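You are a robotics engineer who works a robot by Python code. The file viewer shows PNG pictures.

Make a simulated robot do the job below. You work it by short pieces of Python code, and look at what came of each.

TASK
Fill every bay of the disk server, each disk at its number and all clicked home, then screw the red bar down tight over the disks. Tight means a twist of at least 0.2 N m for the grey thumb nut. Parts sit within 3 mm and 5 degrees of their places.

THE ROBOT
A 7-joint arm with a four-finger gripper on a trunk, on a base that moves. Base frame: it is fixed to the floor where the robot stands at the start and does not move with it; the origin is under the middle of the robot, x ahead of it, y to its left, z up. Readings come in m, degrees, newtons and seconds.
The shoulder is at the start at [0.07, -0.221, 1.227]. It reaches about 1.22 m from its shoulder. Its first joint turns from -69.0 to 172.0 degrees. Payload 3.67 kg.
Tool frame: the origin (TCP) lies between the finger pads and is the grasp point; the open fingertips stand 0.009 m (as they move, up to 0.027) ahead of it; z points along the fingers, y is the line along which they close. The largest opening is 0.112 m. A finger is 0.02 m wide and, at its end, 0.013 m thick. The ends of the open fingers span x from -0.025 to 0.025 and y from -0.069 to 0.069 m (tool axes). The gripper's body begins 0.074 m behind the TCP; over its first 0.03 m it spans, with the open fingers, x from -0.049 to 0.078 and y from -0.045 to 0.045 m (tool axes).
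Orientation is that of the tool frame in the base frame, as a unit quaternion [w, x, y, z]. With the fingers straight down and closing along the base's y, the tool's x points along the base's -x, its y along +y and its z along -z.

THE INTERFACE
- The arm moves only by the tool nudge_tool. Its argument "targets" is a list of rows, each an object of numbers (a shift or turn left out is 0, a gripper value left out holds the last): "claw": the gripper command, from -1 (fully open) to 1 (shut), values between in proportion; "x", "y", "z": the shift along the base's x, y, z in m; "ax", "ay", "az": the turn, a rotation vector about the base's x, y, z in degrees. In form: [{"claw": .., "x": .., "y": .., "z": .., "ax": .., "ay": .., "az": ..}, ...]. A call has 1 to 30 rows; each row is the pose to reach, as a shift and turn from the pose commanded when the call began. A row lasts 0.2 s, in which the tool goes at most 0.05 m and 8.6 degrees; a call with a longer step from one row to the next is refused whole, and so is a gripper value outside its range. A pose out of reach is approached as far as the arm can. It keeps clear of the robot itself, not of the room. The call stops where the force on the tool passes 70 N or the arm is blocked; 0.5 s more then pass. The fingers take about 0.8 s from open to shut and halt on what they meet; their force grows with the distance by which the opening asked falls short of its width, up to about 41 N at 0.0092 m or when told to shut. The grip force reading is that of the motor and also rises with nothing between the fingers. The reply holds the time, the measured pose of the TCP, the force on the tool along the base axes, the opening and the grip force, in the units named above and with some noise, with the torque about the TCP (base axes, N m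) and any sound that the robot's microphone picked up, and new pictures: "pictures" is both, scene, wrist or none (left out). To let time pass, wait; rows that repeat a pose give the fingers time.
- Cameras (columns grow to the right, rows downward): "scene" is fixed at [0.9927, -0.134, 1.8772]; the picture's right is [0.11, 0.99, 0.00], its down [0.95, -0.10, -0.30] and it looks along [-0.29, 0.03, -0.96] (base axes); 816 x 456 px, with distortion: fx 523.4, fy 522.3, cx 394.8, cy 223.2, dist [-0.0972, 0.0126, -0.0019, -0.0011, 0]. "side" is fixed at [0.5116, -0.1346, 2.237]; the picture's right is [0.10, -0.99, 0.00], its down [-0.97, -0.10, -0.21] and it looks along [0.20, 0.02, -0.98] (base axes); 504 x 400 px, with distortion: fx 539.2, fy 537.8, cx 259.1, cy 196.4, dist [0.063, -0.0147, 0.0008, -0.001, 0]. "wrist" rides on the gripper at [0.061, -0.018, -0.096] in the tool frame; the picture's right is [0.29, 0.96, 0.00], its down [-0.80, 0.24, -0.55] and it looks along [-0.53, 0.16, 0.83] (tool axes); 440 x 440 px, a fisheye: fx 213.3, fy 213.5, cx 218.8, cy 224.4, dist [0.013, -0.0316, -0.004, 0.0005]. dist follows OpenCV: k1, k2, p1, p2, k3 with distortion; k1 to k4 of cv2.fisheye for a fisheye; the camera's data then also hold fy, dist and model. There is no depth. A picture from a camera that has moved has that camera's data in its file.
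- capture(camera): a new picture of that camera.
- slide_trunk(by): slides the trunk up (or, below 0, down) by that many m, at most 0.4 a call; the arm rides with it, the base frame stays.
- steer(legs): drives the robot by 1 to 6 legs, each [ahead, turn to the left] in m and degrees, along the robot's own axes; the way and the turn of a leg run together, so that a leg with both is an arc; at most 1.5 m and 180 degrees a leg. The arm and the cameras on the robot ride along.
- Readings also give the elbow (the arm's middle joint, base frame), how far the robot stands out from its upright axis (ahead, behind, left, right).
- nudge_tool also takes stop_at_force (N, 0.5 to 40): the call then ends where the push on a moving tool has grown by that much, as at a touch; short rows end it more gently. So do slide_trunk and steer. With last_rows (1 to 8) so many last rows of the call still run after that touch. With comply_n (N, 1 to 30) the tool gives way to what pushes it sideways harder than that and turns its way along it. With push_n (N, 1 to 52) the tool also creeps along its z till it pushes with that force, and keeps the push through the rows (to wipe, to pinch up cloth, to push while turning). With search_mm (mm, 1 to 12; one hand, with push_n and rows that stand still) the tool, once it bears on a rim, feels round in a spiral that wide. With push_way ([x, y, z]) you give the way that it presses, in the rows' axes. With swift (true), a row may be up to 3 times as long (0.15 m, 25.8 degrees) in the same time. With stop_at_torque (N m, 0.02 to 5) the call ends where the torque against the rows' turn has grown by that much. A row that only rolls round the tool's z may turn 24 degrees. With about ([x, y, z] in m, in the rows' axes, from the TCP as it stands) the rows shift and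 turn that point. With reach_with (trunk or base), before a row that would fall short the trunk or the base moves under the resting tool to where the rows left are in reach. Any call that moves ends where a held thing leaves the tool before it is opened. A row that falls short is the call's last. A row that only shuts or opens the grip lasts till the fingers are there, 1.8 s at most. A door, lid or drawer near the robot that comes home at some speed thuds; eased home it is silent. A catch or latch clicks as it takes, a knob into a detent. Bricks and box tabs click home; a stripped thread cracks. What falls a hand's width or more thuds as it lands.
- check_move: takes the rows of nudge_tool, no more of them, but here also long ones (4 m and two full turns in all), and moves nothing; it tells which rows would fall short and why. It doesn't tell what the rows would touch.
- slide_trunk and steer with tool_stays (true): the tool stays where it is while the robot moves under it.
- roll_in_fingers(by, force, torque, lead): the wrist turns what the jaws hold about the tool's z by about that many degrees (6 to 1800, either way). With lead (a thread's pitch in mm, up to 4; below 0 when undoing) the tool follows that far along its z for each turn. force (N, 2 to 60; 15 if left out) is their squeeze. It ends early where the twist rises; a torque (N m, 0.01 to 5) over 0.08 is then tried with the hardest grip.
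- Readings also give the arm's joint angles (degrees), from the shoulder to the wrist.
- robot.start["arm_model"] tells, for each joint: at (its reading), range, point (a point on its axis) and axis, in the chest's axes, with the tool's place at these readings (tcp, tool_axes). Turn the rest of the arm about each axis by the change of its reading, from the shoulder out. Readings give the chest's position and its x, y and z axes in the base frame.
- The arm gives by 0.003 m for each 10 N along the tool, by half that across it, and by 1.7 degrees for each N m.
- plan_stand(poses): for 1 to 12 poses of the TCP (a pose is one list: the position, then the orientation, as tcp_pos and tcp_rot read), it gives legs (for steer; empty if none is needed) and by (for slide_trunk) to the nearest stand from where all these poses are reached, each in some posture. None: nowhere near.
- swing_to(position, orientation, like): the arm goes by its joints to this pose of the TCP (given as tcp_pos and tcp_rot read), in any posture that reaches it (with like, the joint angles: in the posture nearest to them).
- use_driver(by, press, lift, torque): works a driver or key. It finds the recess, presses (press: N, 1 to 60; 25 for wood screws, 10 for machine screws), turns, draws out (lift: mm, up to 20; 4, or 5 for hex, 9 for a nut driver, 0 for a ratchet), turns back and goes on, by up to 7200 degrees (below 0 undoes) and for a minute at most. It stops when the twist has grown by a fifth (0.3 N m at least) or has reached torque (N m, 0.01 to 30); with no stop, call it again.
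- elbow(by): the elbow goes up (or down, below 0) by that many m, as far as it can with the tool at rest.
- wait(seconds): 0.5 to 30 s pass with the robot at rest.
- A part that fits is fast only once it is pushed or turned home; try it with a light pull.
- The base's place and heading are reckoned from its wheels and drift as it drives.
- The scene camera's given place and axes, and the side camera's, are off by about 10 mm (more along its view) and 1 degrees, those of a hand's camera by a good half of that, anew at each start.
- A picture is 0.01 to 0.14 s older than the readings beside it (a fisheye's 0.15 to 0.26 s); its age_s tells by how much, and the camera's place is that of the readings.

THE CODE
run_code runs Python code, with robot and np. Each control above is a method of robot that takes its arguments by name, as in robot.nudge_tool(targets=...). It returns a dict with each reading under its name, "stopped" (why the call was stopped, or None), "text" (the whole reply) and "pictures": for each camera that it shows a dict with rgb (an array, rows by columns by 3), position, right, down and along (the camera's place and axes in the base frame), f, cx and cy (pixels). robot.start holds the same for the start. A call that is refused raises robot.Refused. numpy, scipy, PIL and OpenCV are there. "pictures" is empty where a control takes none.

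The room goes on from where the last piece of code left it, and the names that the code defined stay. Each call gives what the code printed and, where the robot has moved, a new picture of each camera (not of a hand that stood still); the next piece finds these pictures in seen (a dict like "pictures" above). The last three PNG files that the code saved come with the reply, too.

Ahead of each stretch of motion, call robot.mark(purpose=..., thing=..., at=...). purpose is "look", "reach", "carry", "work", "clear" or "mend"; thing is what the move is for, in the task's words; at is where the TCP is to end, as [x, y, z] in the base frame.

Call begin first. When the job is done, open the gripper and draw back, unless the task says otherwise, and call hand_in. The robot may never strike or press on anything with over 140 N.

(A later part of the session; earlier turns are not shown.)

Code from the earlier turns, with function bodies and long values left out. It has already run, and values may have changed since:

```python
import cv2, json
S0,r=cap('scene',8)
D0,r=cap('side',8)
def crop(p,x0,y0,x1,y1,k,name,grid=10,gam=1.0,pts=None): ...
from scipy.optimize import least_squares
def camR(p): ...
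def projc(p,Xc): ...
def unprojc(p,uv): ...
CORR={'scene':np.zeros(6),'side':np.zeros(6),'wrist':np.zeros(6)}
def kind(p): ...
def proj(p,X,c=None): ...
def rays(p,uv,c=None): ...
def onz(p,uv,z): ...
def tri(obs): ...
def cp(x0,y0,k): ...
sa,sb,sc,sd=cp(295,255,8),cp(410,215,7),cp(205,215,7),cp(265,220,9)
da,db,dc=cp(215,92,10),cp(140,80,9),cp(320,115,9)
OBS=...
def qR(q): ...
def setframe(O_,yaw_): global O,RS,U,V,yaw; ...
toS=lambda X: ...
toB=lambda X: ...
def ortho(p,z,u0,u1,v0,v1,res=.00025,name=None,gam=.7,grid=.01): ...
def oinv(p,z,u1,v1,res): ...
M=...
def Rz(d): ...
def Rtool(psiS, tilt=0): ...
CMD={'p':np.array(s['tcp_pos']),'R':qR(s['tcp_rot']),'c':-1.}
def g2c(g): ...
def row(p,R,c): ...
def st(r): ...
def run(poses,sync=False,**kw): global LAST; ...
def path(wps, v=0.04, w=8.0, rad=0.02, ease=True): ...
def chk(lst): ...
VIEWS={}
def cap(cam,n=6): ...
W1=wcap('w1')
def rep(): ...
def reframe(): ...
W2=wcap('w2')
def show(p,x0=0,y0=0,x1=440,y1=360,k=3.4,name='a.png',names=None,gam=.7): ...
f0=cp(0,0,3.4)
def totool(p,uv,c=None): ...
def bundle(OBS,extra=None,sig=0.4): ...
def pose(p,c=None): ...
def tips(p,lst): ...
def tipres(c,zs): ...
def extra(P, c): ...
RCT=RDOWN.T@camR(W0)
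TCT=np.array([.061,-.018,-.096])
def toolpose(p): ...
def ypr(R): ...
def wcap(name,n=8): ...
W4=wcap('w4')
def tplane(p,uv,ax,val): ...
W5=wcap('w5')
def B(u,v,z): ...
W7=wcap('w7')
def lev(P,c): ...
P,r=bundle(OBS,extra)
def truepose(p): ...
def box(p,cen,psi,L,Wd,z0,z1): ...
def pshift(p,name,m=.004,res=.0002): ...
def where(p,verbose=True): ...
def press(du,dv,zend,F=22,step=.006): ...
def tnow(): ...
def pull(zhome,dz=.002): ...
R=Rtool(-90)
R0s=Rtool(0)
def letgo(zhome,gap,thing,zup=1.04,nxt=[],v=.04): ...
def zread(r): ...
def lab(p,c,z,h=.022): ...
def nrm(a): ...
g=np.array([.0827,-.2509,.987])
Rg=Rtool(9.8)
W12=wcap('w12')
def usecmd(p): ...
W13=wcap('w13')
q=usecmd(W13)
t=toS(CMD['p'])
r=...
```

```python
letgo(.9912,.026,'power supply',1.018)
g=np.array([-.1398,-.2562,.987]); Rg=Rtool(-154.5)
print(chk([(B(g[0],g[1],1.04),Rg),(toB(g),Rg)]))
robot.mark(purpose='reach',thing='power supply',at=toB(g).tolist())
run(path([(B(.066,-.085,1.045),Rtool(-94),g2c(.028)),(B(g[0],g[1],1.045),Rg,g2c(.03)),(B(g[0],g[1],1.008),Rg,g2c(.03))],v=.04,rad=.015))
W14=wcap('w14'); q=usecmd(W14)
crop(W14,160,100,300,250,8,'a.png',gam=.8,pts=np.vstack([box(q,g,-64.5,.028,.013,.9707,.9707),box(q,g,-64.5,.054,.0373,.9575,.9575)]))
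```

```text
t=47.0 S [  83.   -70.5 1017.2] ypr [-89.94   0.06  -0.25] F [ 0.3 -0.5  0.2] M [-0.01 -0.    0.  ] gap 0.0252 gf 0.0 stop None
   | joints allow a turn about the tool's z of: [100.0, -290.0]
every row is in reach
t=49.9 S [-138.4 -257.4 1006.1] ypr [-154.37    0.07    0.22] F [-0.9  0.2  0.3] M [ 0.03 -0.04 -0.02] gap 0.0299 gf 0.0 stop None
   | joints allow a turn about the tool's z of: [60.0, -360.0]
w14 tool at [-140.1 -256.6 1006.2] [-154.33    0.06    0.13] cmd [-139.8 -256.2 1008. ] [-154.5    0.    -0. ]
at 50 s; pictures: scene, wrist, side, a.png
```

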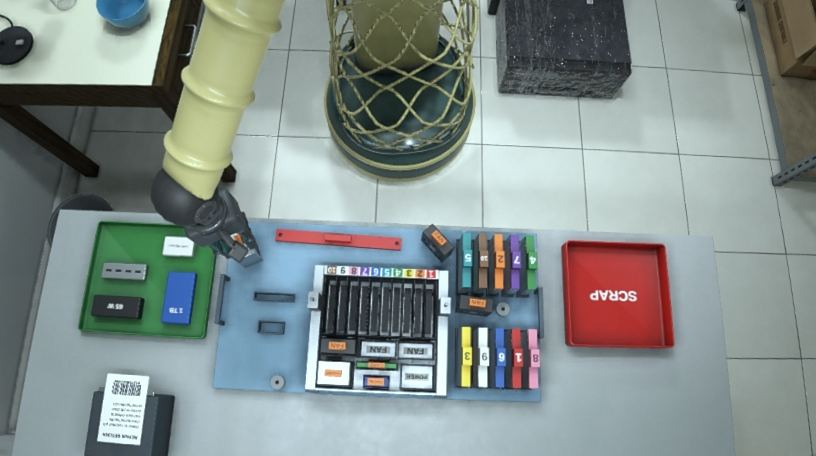

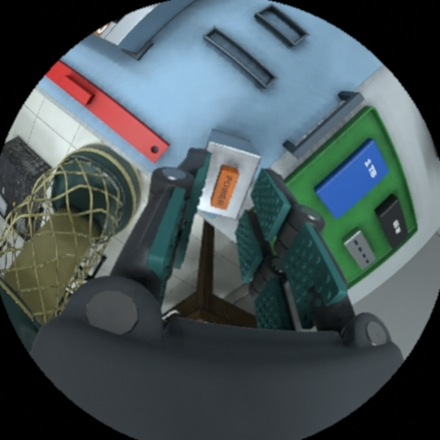

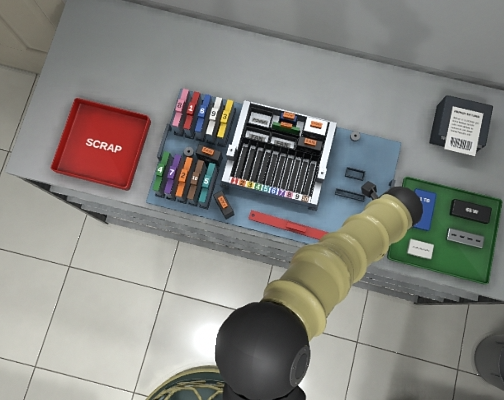

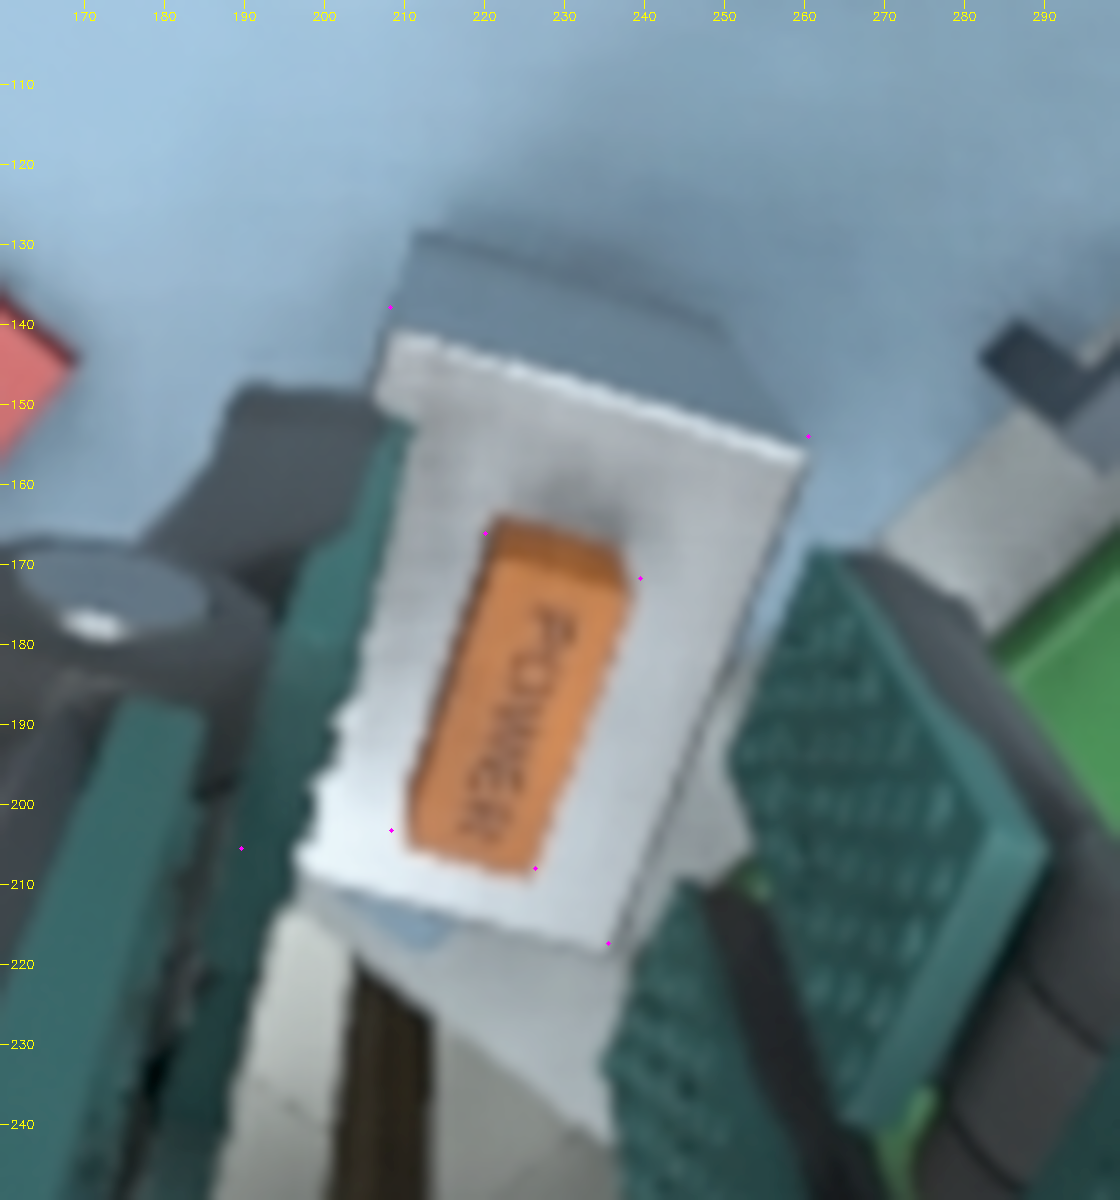

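```python
gb=toB([g[0],g[1],.9875])+Rg@np.array([-.0013,.0003,0]); g=toS(gb)
run(path([(gb,Rg,g2c(.026))],v=.015)+[(gb,Rg,1)])
robot.mark(purpose='carry',thing='power supply',at=B(.0793,.0717,.992).tolist())
run(path([(B(g[0],g[1],1.02),Rg,1),(B(-.10,-.20,1.112),Rtool(-143),1),(B(-.0,-.05,1.112),Rtool(-112),1),(B(.0793,.0717,1.085),R,1),(B(.0793,.0717,1.026),R,1)],v=.04,w=8.3,rad=.02))
W15=wcap('w15'); q=usecmd(W15); print(where(q))
t=toS(CMD['p'])
crop(q,160,70,320,240,7,'a.png',gam=.6,pts=np.vstack([box(q,t,0,.054,.0373,t[2]-.0295,t[2]-.0925),box(q,(.0793,.0717),0,.0573,.0427,.927,.927)]))
show(q,name='b.png',names=['d%d'%i for i in range(1,11)]+['fanB','nutL','fanA','srvFL','postL_NL','d3FRtop'])
```

```text
t=51.2 S [-139.3 -256.8  986.7] ypr [-154.37    0.07    0.22] F [-0.1  0.8  0.1] M [-0.05 -0.03  0.  ] gap 0.0119 gf 40.6 stop None
   | joints allow a turn about the tool's z of: [60.0, -360.0]
t=55.3 S [  80.8   70.4 1025.1] ypr [-90.1   -0.01  -0.16] F [ 0.5 -0.3 -3.3] M [0.03 0.   0.01] gap 0.0119 gf 40.8 stop None
   | joints allow a turn about the tool's z of: [80.0, -300.0]
w15 tool at [  80.1   71.2 1024.5] [-90.11   0.04  -0.14] cmd [  79.3   71.7 1026. ] [-90.   0.  -0.]
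   lab14 [ 2.6 -1.4] 0.97
   lab57 [ 2.8 -0.2] 0.89
   lab810 [ 2.4 -0.2] 0.81
   fanL [ 1.2 -2. ] 0.95
[ 0.0025 -0.0008]
at 55 s; pictures: scene, wrist, side, a.png, b.png
```

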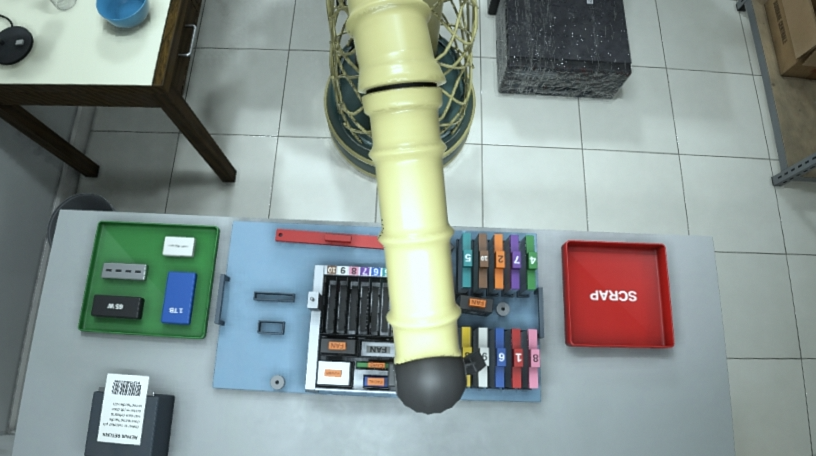

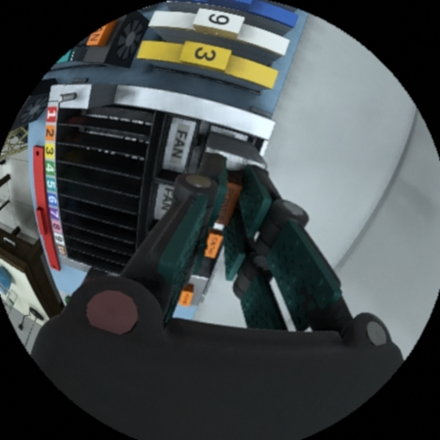

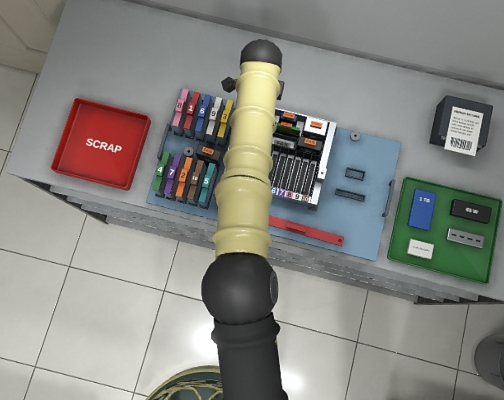

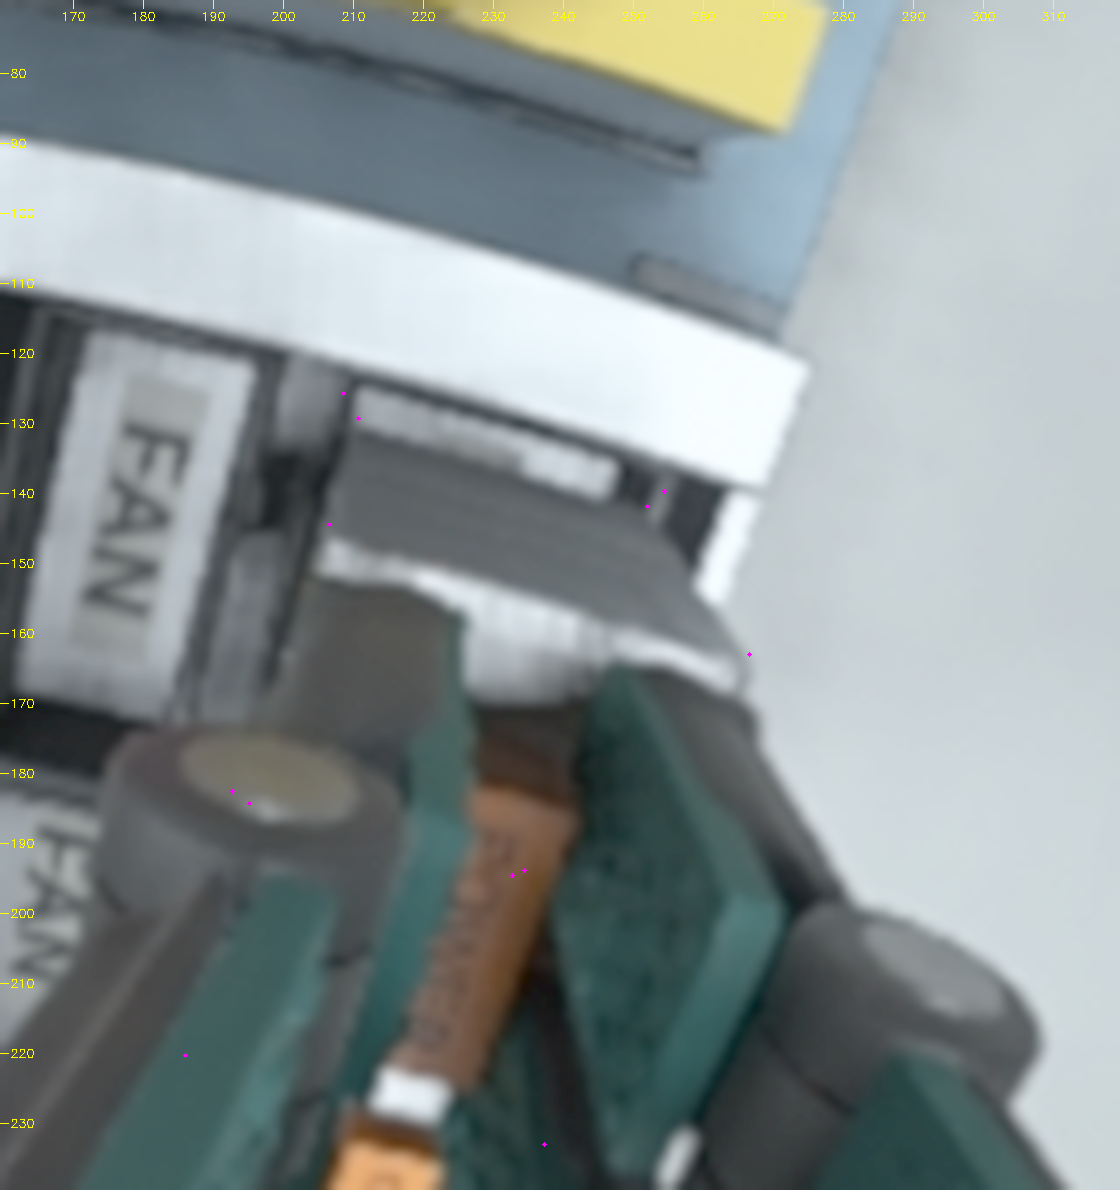

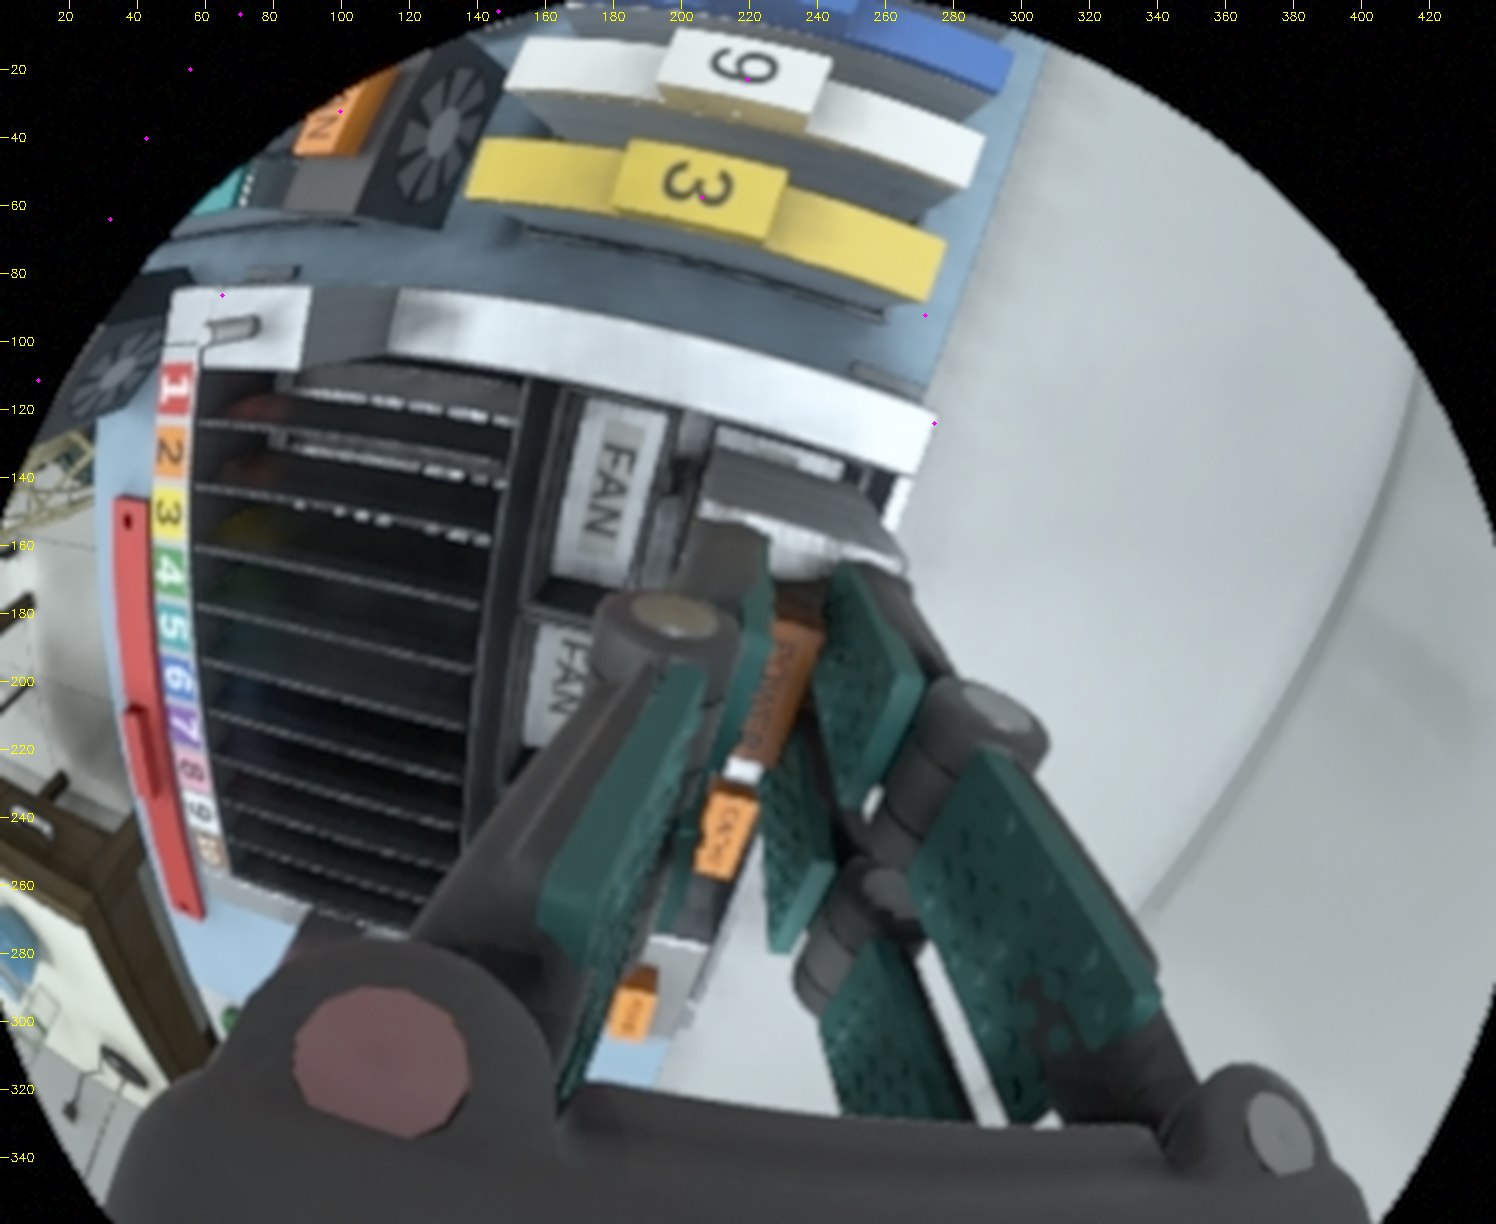

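```python
robot.mark(purpose='work',thing='power supply',at=B(.079,.0738,.992).tolist())
r=press(-.0003,.0022,.982)
if 'snap' in r['text']: zh=zread(r); r=pull(zh,.0035)
W16=wcap('w16')
crop(W15,120,0,320,130,7.5,'a.png',gam=.8)
crop(W15,30,0,150,130,9,'b.png',gam=.8)
```

```text
t=57.4 S [ 80.9  72.8 992.1] ypr [-90.1   -0.58  -0.2 ] F [ 2.7 -0.5 17.8] M [ 0.   -0.01  0.01] gap 0.0119 gf 40.7 stop None
   | joints allow a turn about the tool's z of: [80.0, -300.0]
   | heard: snap
t=58.2 S [ 81.1  72.8 992.1] ypr [-90.18  -0.26  -0.22] F [ 2.7  0.6 -6.8] M [ 0.03 -0.17 -0.02] gap 0.0119 gf 41.1 stop None
   | joints allow a turn about the tool's z of: [80.0, -300.0]
after pull [ 80.6  72.4 992.5]
w16 tool at [ 80.6  72.4 992.5] [-90.13  -0.3   -0.2 ] cmd [ 79.   73.9 995.6] [-90.   0.  -0.]
at 58 s; pictures: scene, wrist, side, a.png, b.png
```

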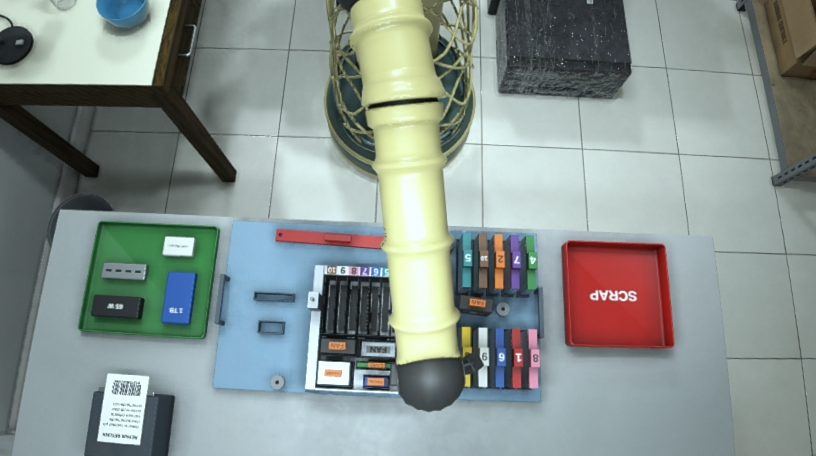

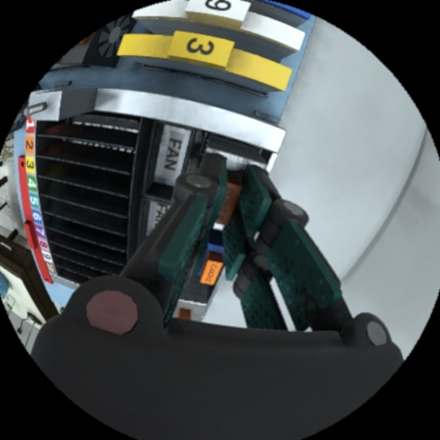

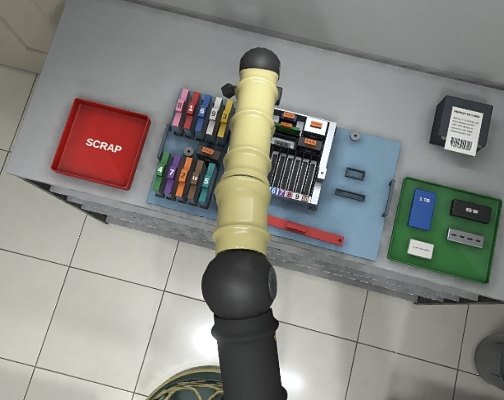

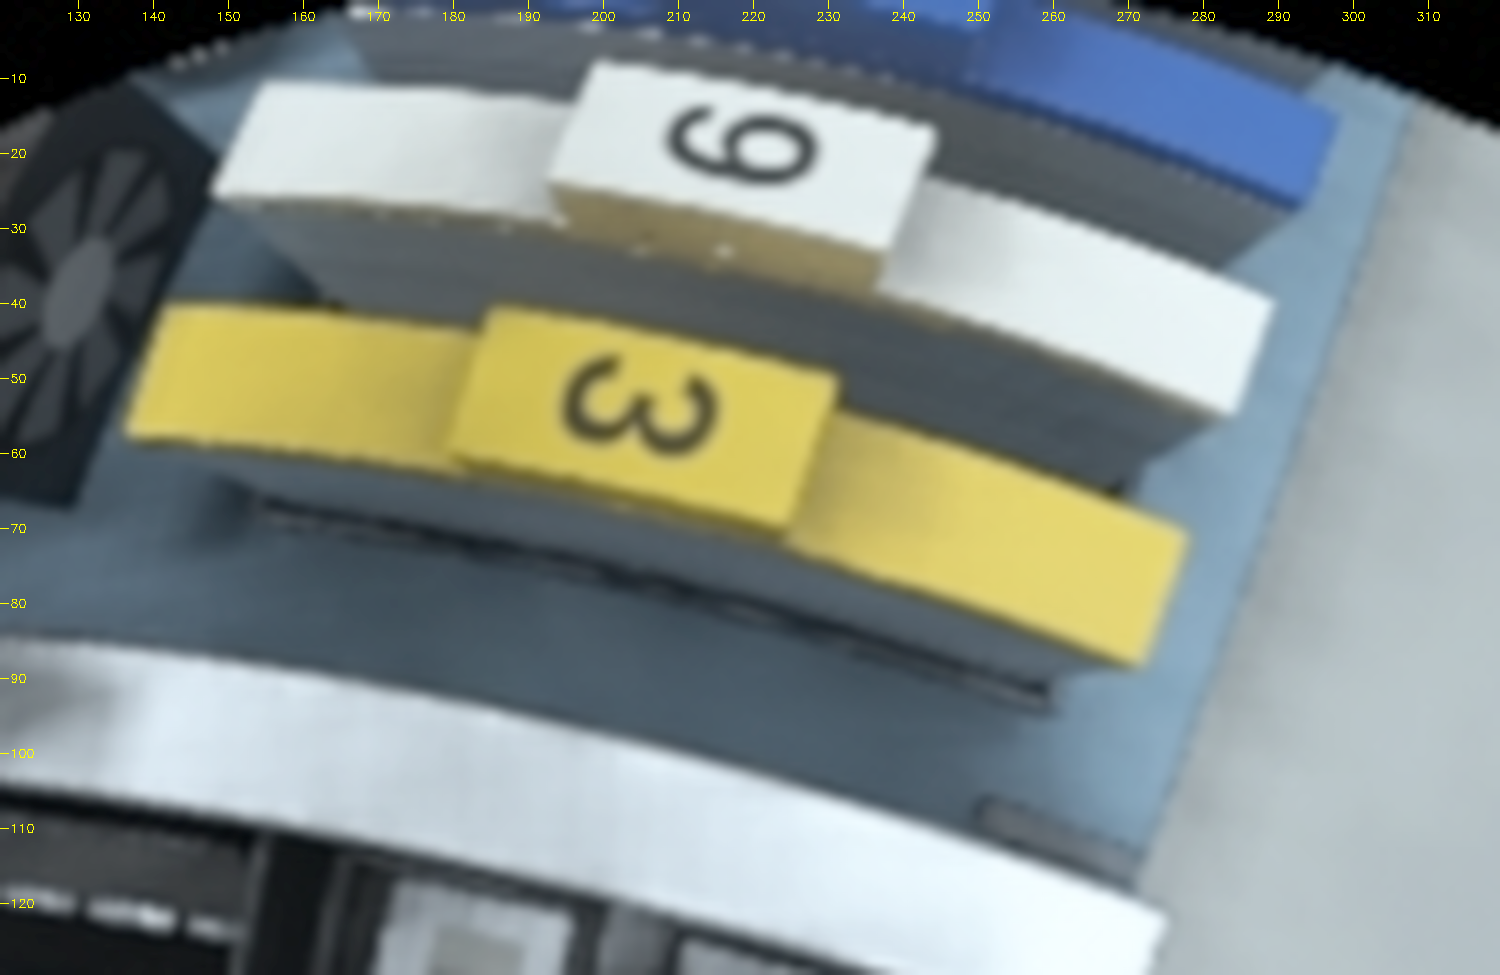

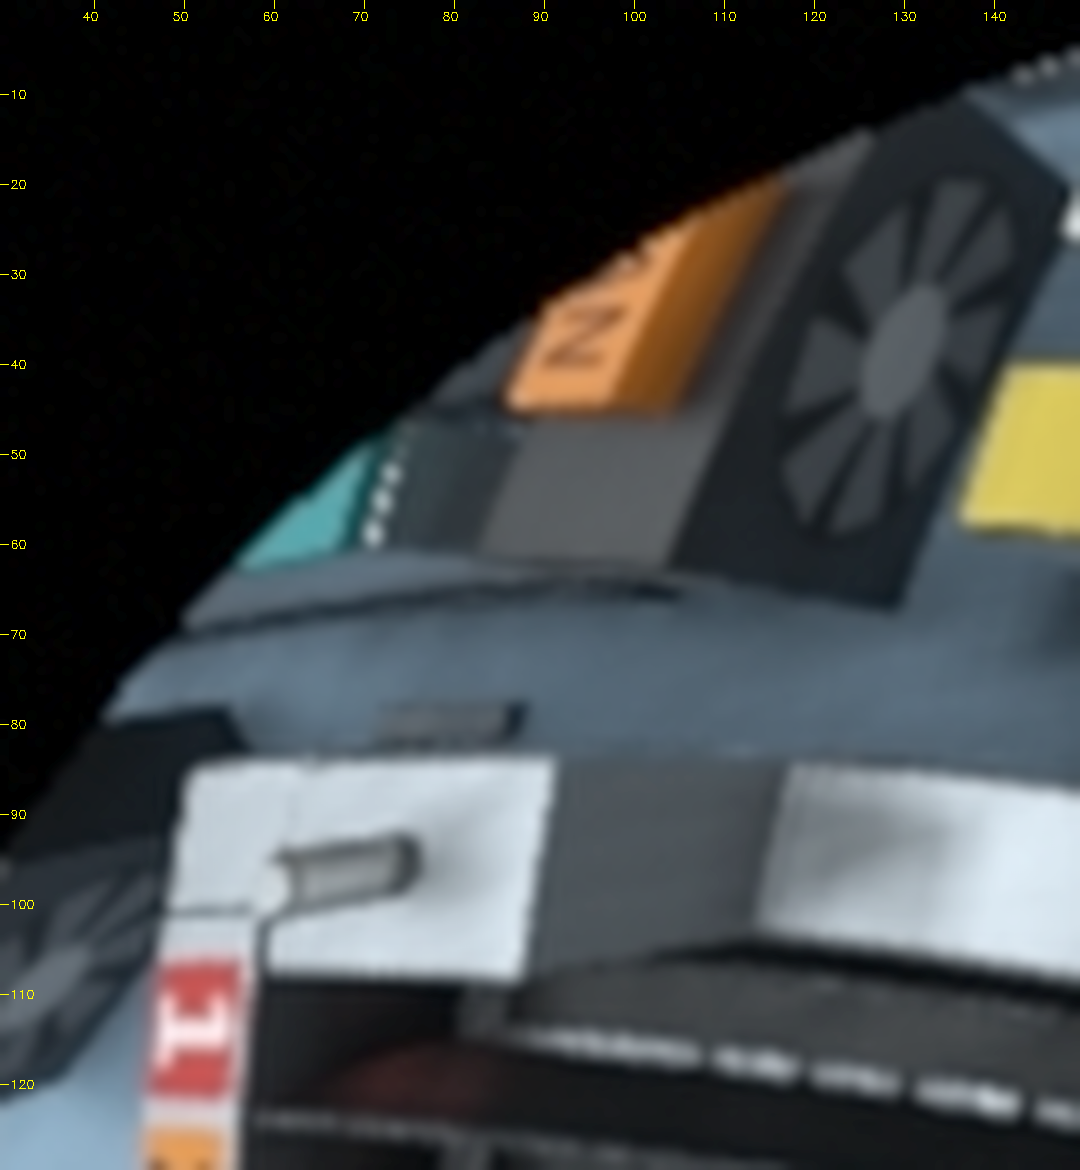

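```python
m1=cp(120,0,7.5); m2=cp(30,0,9)
for k,uv in {'srvFL':m1(1168,917),'d3':m1(643,413),'d9':m1(745,153),'d3FRtop':m1(1143,668),'lab1':m2(196,1028),'lab2':f0(172,453),'lab3':f0(168,513),'lab4':f0(170,571),'lab5':f0(173,627),'lab8':f0(192,772),'holeL':f0(128,521),'fanLlab':cp(160,70,7)(139,517)}.items(): OBS[k].append((W15,uv))
OBS['d3NR']=M['d3 NR']+[(W15,m1(124,433))]
OBS['d3NL']=M['d3 NL']+[(W15,m1(170,303))]
OBS['d3FL']=[(S0,sb(426,1203)),(D0,db(787,172)),(W15,m1(1189,533))]
OBS['postL_FR']=[(S0,sa(1160,468)),(W15,m2(522,981))]
OBS['fanB_FR']=[(S0,sb(572,690)),(W15,m2(668,568))][:0]+[(S0,sb(345,668)),(W15,m2(668,568))]
OBS.pop('fanB_FR')
import inspect
src_lev=lev
def lev2(P,c):
    r=list(src_lev(P,c))
    for g in (['d3NR','d3NL','d3FL','d3FRtop'],['postL_FR','postR_NL']):
        z=np.array([P[n][2] for n in g]); r+=list((z-z.mean())/.0003)
    return np.array(r)
lev=lev2
letgo(.992,.026,'power supply',1.018)
g=np.array([-.1634,.1010,.9815]); Rg=Rtool(44)
robot.mark(purpose='reach',thing='fan',at=toB(g).tolist())
run(path([(B(.068,.07,1.045),Rtool(-84),g2c(.028)),(B(g[0],g[1],1.042),Rtool(40),g2c(.028)),(B(g[0],g[1],1.003),Rg,g2c(.028))],v=.04,w=8.3,rad=.015))
W17=wcap('w17'); q=usecmd(W17)
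crop(W17,160,100,300,250,8,'a.png',gam=.7,pts=np.vstack([box(q,g,134,.028,.013,.9642,.9642),box(q,g,134,.058,.0242,.952,.952)]))
show(q,name='b.png',names=['d%d'%i for i in range(1,11)]+['fanB','nutL','fanA','srvNL','postL_NL','lab1','lab2','lab3','holeL'])
```

```text
t=59.2 S [  81.1   71.9 1017.5] ypr [-90.18  -0.17  -0.15] F [ 0.2  0.4 -1.4] M [-0.01 -0.02  0.02] gap 0.0255 gf 0.0 stop None
   | joints allow a turn about the tool's z of: [80.0, -300.0]
t=64.0 S [-162.   101.3 1001.6] ypr [44.02 -0.15  0.2 ] F [-0.6  0.5  0. ] M [ 0.01 -0.03  0.  ] gap 0.0276 gf 0.0 stop None
   | joints allow a turn about the tool's z of: [80.0, -200.0]
w17 tool at [-161.7  100.9 1001.9] [44.01 -0.11  0.06] cmd [-163.4  101.  1003. ] [44.  0. -0.]
at 64 s; pictures: scene, wrist, side, a.png, b.png
```

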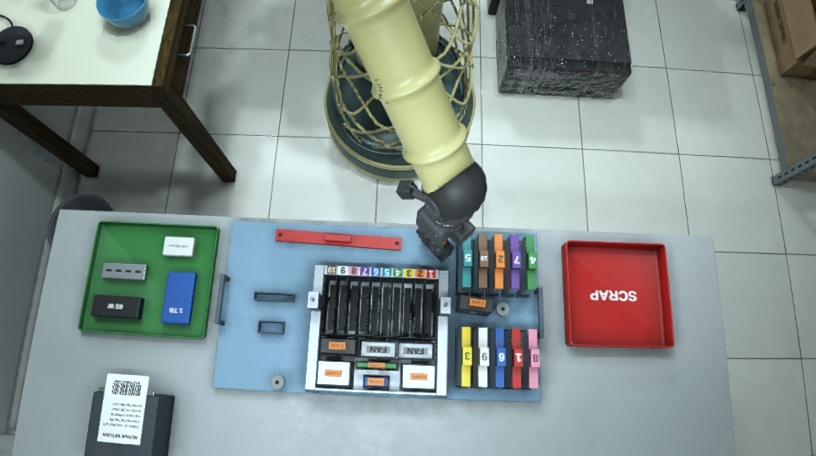

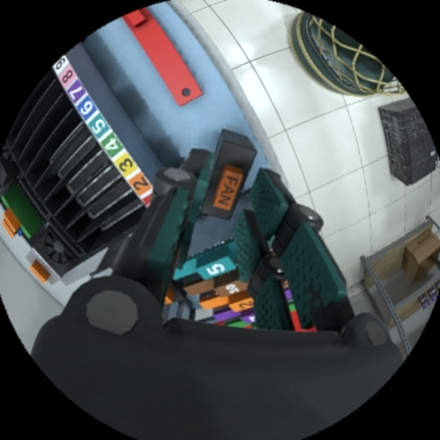

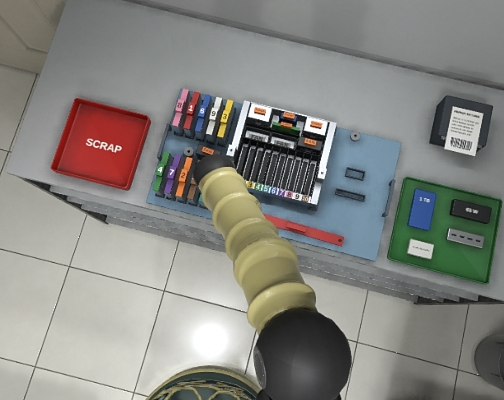

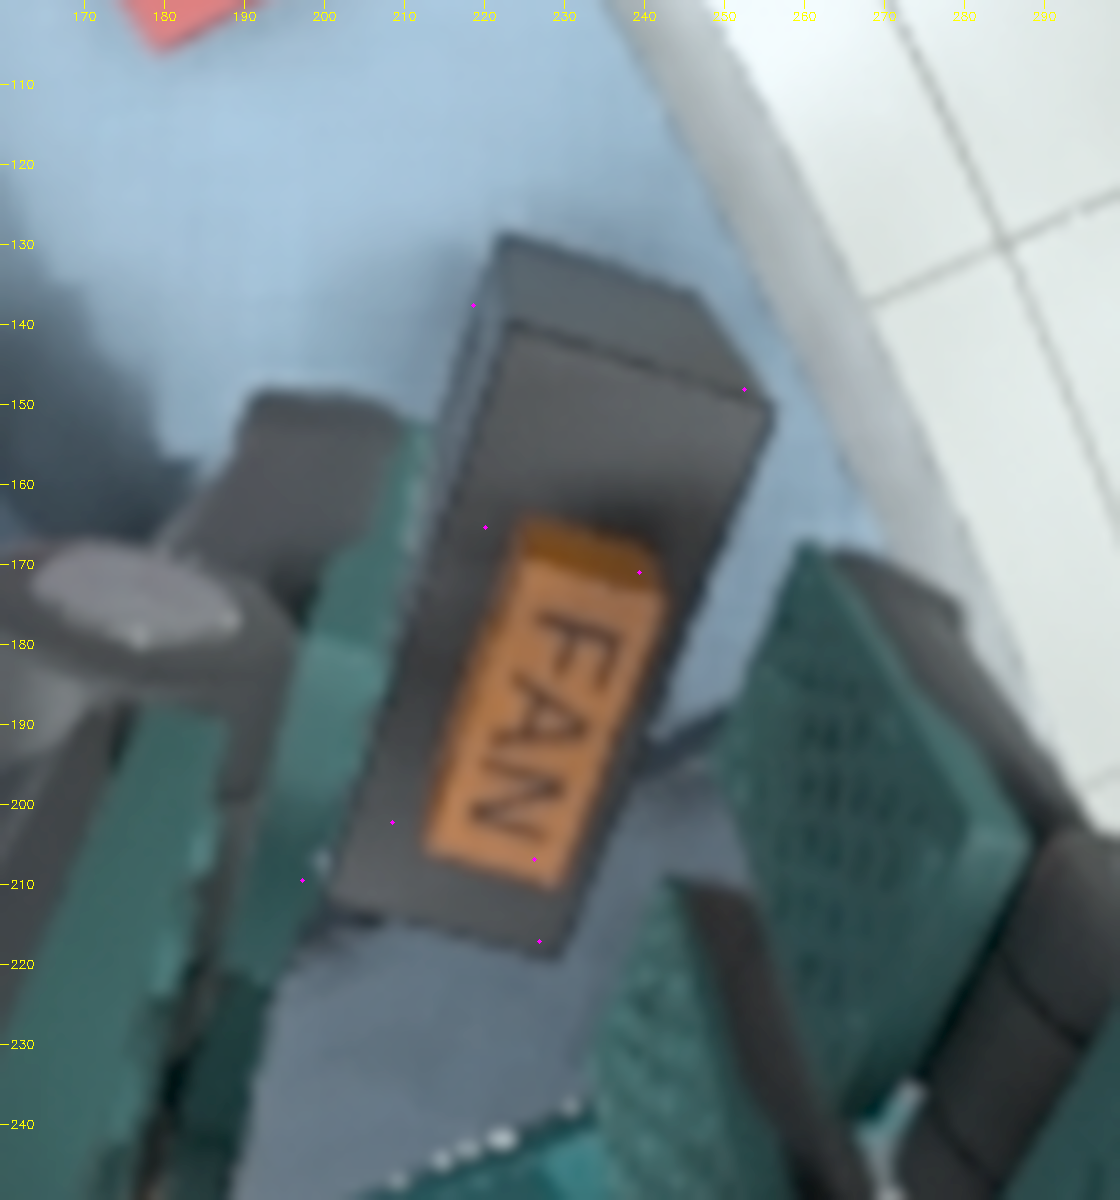

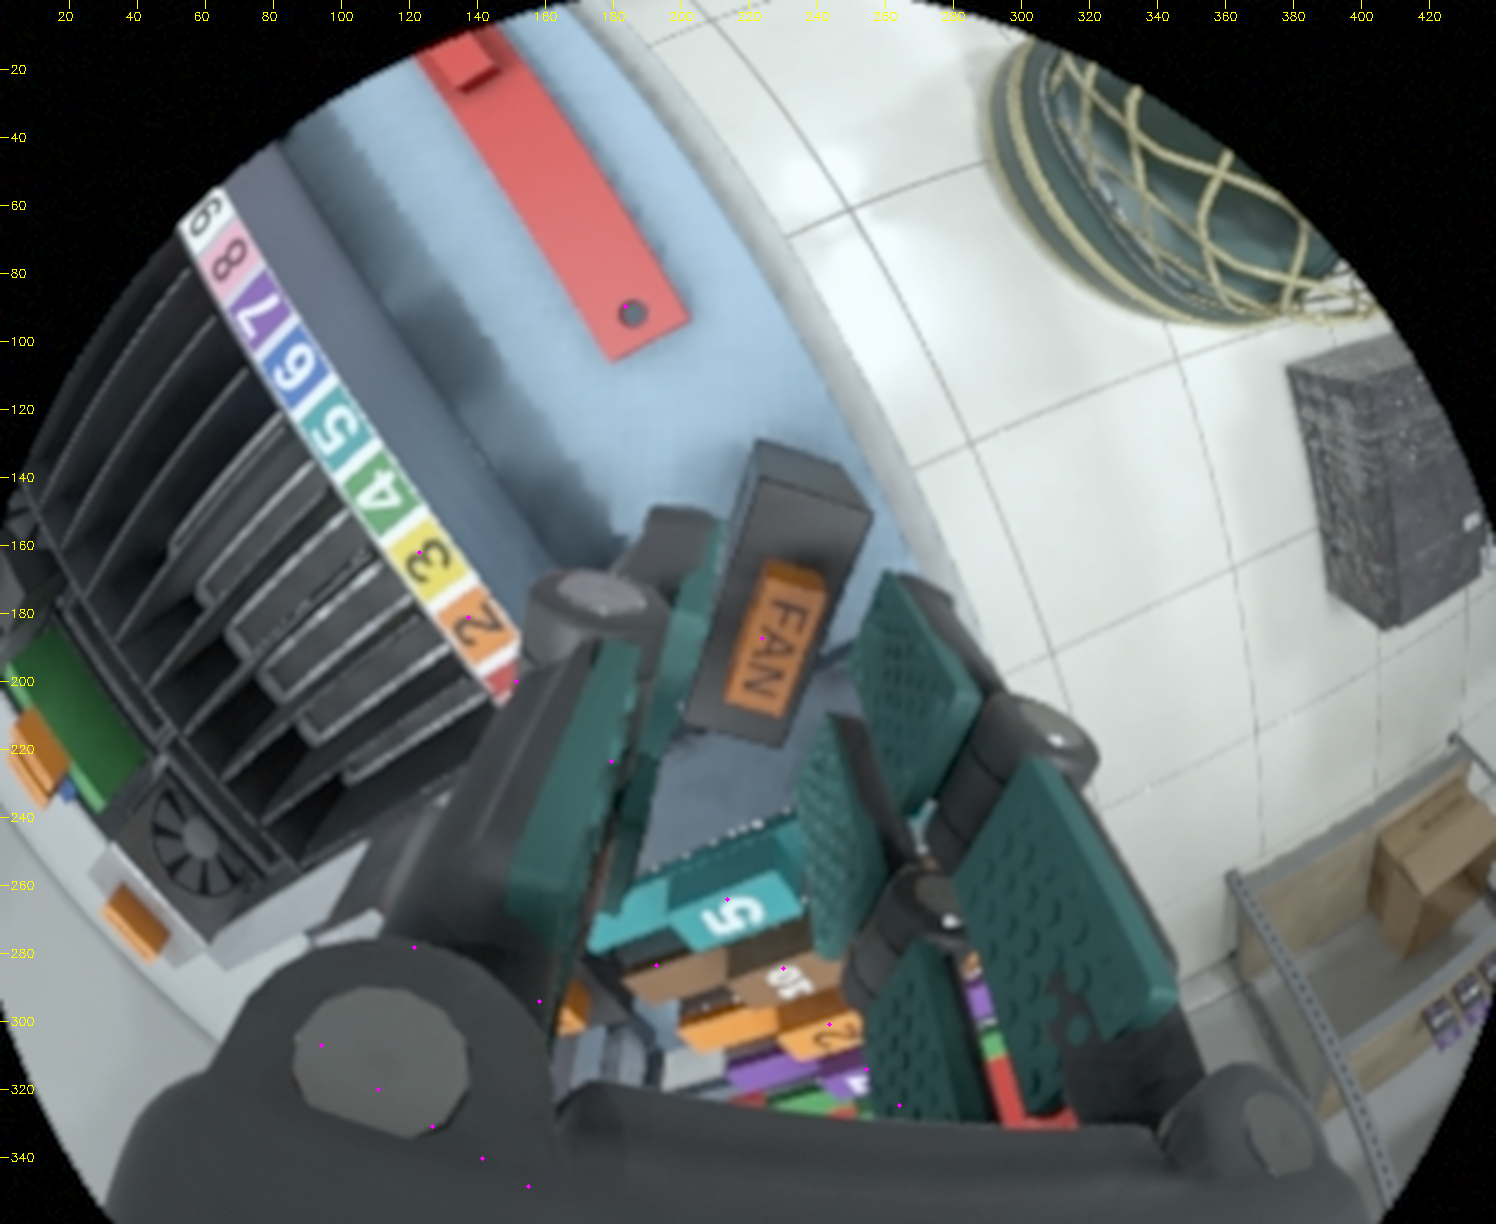

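```python
n8=cp(160,100,8)
def toolquad(p,pts,ztool):
    C=np.array([tplane(p,q_,2,ztool) for q_ in pts]); 
    return C
C=toolquad(W17,[n8(*a) for a in [(510,321),(777,405),(558,961),(326,905)]],1.0019-.952); print(C.round(1),C.mean(0))
for k,uv in {'holeL':f0(633,313),'lab8':f0(229,260),'lab7':f0(262,313),'lab6':f0(296,370),'lab5':f0(335,429),'lab4':f0(379,492),'lab3':f0(428,559),'lab2':f0(477,623),'d5':f0(732,916),'d10':f0(789,982),'fanA':n8(548,725)}.items(): OBS[k].append((W17,uv))
# automatic label matches for the other hand views
def automatch(p,name,ref,hu,hv,m=.005,res=.0002):
    c=toS(P[name]); a=ortho(ref,c[2],c[0]-hu,c[0]+hu,c[1]-hv,c[1]+hv,res,gam=1,grid=0).astype(np.float32)
    b=ortho(p,c[2],c[0]-hu-m,c[0]+hu+m,c[1]-hv-m,c[1]+hv+m,res,gam=1,grid=0).astype(np.float32)
    M_=cv2.matchTemplate(cv2.GaussianBlur(b,(0,0),4),cv2.GaussianBlur(a,(0,0),4),cv2.TM_CCOEFF_NORMED); _,sc_,_,(x,y)=cv2.minMaxLoc(M_)
    d=np.array([m-y*res,m-x*res,0]); return proj(p,toB(c+d))[0],sc_,d
REF={**{'lab%d'%i:(W17,.0065,.011) for i in (3,4,5,6,7)},'lab2':(W4,.0065,.011),'lab1':(W4,.0065,.011),'lab8':(W1,.0065,.011),'lab10':(W2,.0065,.011),
'fanMlab':(W4,.008,.022),'fanLlab':(W5,.008,.022),'pwrLlab':(W5,.007,.022),'pwrRlab':(W7,.007,.022)}
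for i in (3,4,5,6,7): REF['lab%d'%i]=(W1,.0065,.011)
for vn in ('w9','w11','w13','w5','w7','w16'):
    p=VIEWS[vn]
    for n,(ref,hu,hv) in REF.items():
        if any(q_ is p for q_,_ in OBS[n]): continue
        uv,sc_,d=automatch(p,n,ref,hu,hv)
        if sc_>.9 and np.abs(d).max()<.004: OBS[n].append((p,uv)); print(vn,n,round(sc_,2),(d*1000).round(1))
```

```text
[[ 28.8  -8.8  49.9]
 [ 28.8  15.   49.9]
 [-30.   14.4  49.9]
 [-30.4  -9.3  49.9]] [-0.684   2.7994 49.9   ]
w9 lab4 0.9 [ 1.4 -0.6  0. ]
w9 lab6 0.97 [ 1.4 -0.6  0. ]
w9 lab7 0.99 [ 1.2 -0.4  0. ]
w9 lab8 0.99 [ 1.2 -0.4  0. ]
w9 lab10 0.96 [ 1.6 -0.2  0. ]
w9 fanMlab 0.96 [ 0.8 -0.2  0. ]
w9 fanLlab 0.91 [ 1.  -0.8  0. ]
w11 fanMlab 0.96 [1.8 1.6 0. ]
w11 fanLlab 0.9 [1.4 1.6 0. ]
w11 pwrRlab 0.95 [1.6 0.8 0. ]
w13 lab6 0.94 [-2.6 -1.6  0. ]
w13 lab7 0.95 [-2.6 -2.   0. ]
w13 lab8 0.98 [-2.8 -2.2  0. ]
w13 lab10 0.91 [-2.4 -2.6  0. ]
w13 fanMlab 0.97 [-1.2 -1.2  0. ]
w13 fanLlab 0.94 [-1.2 -1.   0. ]
w5 lab4 0.92 [0.  0.2 0. ]
w5 lab5 0.92 [0.  0.2 0. ]
w5 lab6 0.92 [0.2 0.2 0. ]
w5 lab7 0.9 [0.  0.2 0. ]
w5 lab8 0.92 [-0.2  0.   0. ]
w7 lab10 0.95 [-1.  -0.2  0. ]
w16 lab4 0.95 [ 0.  -0.4  0. ]
w16 lab2 0.95 [0.4 0.  0. ]
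w16 fanLlab 0.97 [0.6 0.2 0. ]
at 64 s; pictures: none, as the robot has not moved
```

```python
def bundle(OBS,extra=None,sig=0.4):
    names=list(OBS); X0=np.array([P[n] if n in P else tri(OBS[n])[0] for n in names])
    ks=['scene','side','wrist']
    vs=[p for p in VIEWS.values() if any(q is p for o in OBS.values() for q,_ in o)]
    pri=np.r_[[.007,.007,.012],[np.radians(.7)]*3,[.007,.007,.012],[np.radians(.7)]*3,[.004,.004,.006],[np.radians(.4)]*3,np.tile([.0008]*3+[np.radians(.13)]*3,len(vs))]
    nc=len(pri); groups={}
    for i,n in enumerate(names):
        for p,uv in OBS[n]: groups.setdefault(id(p),[p,[],[]]); groups[id(p)][1].append(i); groups[id(p)][2].append(uv)
    vi={id(p):j for j,p in enumerate(vs)}
    def f(v):
        c={k:v[6*i:6*i+6] for i,k in enumerate(ks)}; X=v[nc:].reshape(-1,3); r=[v[:nc]/pri]
        for g_,(p,ii,uv) in groups.items():
            cc=c[kind(p)]+(v[18+6*vi[g_]:24+6*vi[g_]] if g_ in vi else 0)
            r.append(((proj(p,X[ii],cc)-np.array(uv))/sig).ravel())
        if extra: r.append(extra(dict(zip(names,X)),c))
        return np.concatenate(r)
    def loss(z):
        rho=np.array([2*(np.sqrt(1+z)-1),(1+z)**-.5,-.5*(1+z)**-1.5]); rho[0,:nc]=z[:nc];rho[1,:nc]=1;rho[2,:nc]=0; return rho
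    r=least_squares(f,np.r_[np.concatenate([CORR[k] for k in ks]),np.concatenate([p.get('dc',np.zeros(6)) for p in vs]),X0.ravel()],loss=loss,x_scale=1e-3,max_nfev=12)
    for i,k in enumerate(ks): CORR[k]=r.x[6*i:6*i+6]
    for j,p in enumerate(vs): p['dc']=r.x[18+6*j:24+6*j]
    r.sd=np.sqrt(np.diag(np.linalg.inv(r.jac.T@r.jac))); r.nc=nc
    return dict(zip(names,r.x[nc:].reshape(-1,3))),r
import time; t0=time.time()
gB=toB(g)
P,r=bundle(OBS,extra); print(time.time()-t0); reframe()
for k in P:
    if k.startswith(('d','lab','nut','hole','post','stud','fanB','fanA','fanM','fanL','srv')): print(k,(toS(P[k])*1000).round(1),np.abs(np.concatenate([proj(p,P[k])[0]-uv for p,uv in OBS[k]])).max().round(1))
print(CORR['wrist'][:3]*1000,np.degrees(CORR['wrist'][3:]),extra.z,extra.r.round(1))
for k,p in VIEWS.items():
    if 'dc' in p: t,Rt=truepose(p); print(k,(toS(t)*1000).round(1),ypr(Rt).round(2),'d',((t-p['tcp'])@RS*1000).round(1),'vs cmd',((t-p.get('cmd',t))@RS*1000).round(1))
C=toolquad(W17,[n8(*a) for a in [(510,321),(777,405),(558,961),(326,905)]],1.0019-.952); print(C.round(1),C.mean(0))
```

```text
8.005877256393433
yaw [-8.5286 -8.6085 -8.3261] O [ 0.9062 -0.1519  0.    ] pitch 0.01995103565212711
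srvNR [-109.5 -121.   941.6] 0.4
srvNL [-109.   121.5  941.7] 0.3
srvFL [109.4 121.1 941.6] 0.6
srvFR [ 109.1 -121.5  941.7] 0.7
lab1 [-101.6   90.   942.1] 0.3
lab2 [-101.8   69.7  942. ] 0.5
lab3 [-101.9   49.9  942.2] 0.3
lab4 [-101.8   30.   942.2] 0.4
lab5 [-101.7   10.2  942.2] 0.2
lab6 [-101.8   -9.9  942.2] 1.0
lab7 [-101.8  -29.8  942.2] 0.9
lab8 [-101.8  -49.7  942.3] 0.3
lab10 [-102.   -89.8  942.2] 0.5
holeR [-175.3 -199.1  899.9] 0.5
holeL [-167.1   25.9  899.9] 0.4
nutL [-47.6 227.5 905.4] 0.1
nutR [ 100.  -177.9  905.4] 0.3
fanA [-164.3  102.   964. ] 0.4
fanB [-48.9 170.9 964. ] 0.2
d5 [-125.5  152.3  975.3] 0.6
d10 [-125.8  181.1  975.2] 0.3
d2 [-126.   210.2  975.2] 0.2
d7 [-125.7  239.1  975.2] 0.1
d4 [-126.   267.8  975.2] 0.2
d3 [ 43.7 151.7 975.2] 0.2
d9 [ 43.9 180.6 975.2] 0.2
d6 [ 43.6 209.9 975.2] 0.0
d1 [ 43.6 238.8 975.2] 0.0
d8 [ 43.5 267.7 975.2] 0.1
postR_NL [ -53.8 -103.5  984.5] 0.8
postR_NR [ -53.8 -121.3  984.5] 0.3
postL_NL [-53.6 121.7 984.5] 0.2
studTopR [ -39.5 -112.4 1001.2] 0.2
postR_FL [ -25.5 -103.4  984.5] 0.8
fanMlab [ 34.    0.2 898.4] 0.3
fanLlab [ 34.3  67.7 898.3] 1.0
d3FRtop [ 93.8 144.2 960.2] 0.6
d3NR [ -7.3 144.3 960.2] 0.6
d3NL [ -7.3 159.8 960.1] 0.3
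d3FL [ 93.6 159.6 960.2] 0.3
postL_FR [-25.5 103.6 984.5] 0.1
[-3.0945  3.098   5.17  ] [ 0.0661 -0.1191  0.0305] [0.0079 0.0256] [-1.6 -0.  -0.2  2.3 -1.6 -0.3 -0.8 -0.7  0.5  1.  -0.2  1.   0.1 -1.1 -0.6 -0.9  0.8 -1.1 -0.   1.6 -0.9  1.4]
w1 [-110.5 -150.8 1089.8] [-34.98   0.08  -0.25] d [ 0.3 -0.1 -0.3] vs cmd [0. 0. 0.]
w2 [ -52.3 -196.8 1019.5] [-89.82  -0.    -0.05] d [ 0.2 -0.1 -1.4] vs cmd [0. 0. 0.]
w0 [-244.5 -103.4 1196.4] [8.61 0.   0.07] d [-0.7  1.  -0.1] vs cmd [0. 0. 0.]
w3 [ -55.2 -198.3  981.7] [-89.92   0.06  -0.04] d [-0.1  0.3 -0.1] vs cmd [0. 0. 0.]
w4 [  63.4   -1.1 1047.1] [-89.83   0.22  -0.06] d [0.2 0.3 1.6] vs cmd [-0.5  0.6  2.1]
w5 [ 63.    0.7 988. ] [-89.89  -0.19   0.03] d [-0.5 -0.5  0.2] vs cmd [-1.2  1.1 12. ]
w7 [  46.  -171.2 1005.7] [-102.82   -0.04   -0.07] d [ 0.7 -0.3 -0.1] vs cmd [-0.7  0.2  0.7]
w9 [  34.6  -68.2 1017.2] [-90.19   0.49  -0.08] d [-0.6  0.5  0.6] vs cmd [ 1.   0.3 -0.8]
w11 [ 105.8   -1.4 1011.1] [-0.05  0.02 -0.02] d [-0.4 -0.5 -0.4] vs cmd [ 0.4 -0.5 -0.9]
w13 [  80.1  -71.3 1025.4] [-89.83  -0.    -0.13] d [ 0.9  1.3 -1. ] vs cmd [ 0.9  1.2 -0.6]
w15 [  80.2   69.5 1024.9] [-90.04  -0.02  -0.2 ] d [ 0.4 -1.   0.3] vs cmd [ 1.3 -1.4 -1.1]
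w16 [ 80.2  71.8 992.4] [-90.14  -0.3   -0.18] d [-0.1  0.2 -0.1] vs cmd [ 1.5 -1.3 -3.2]
w17 [-162.6   99.1 1002.5] [43.98 -0.12 -0.05] d [-0.6 -1.   0.6] vs cmd [ 1.1 -1.1 -0.5]
[[ 29.3  -8.9  49.9]
 [ 29.3  15.   49.9]
 [-29.6  14.3  49.9]
 [-30.   -9.4  49.9]] [-0.2414  2.7353 49.9   ]
at 64 s; pictures: none, as the robot has not moved
```

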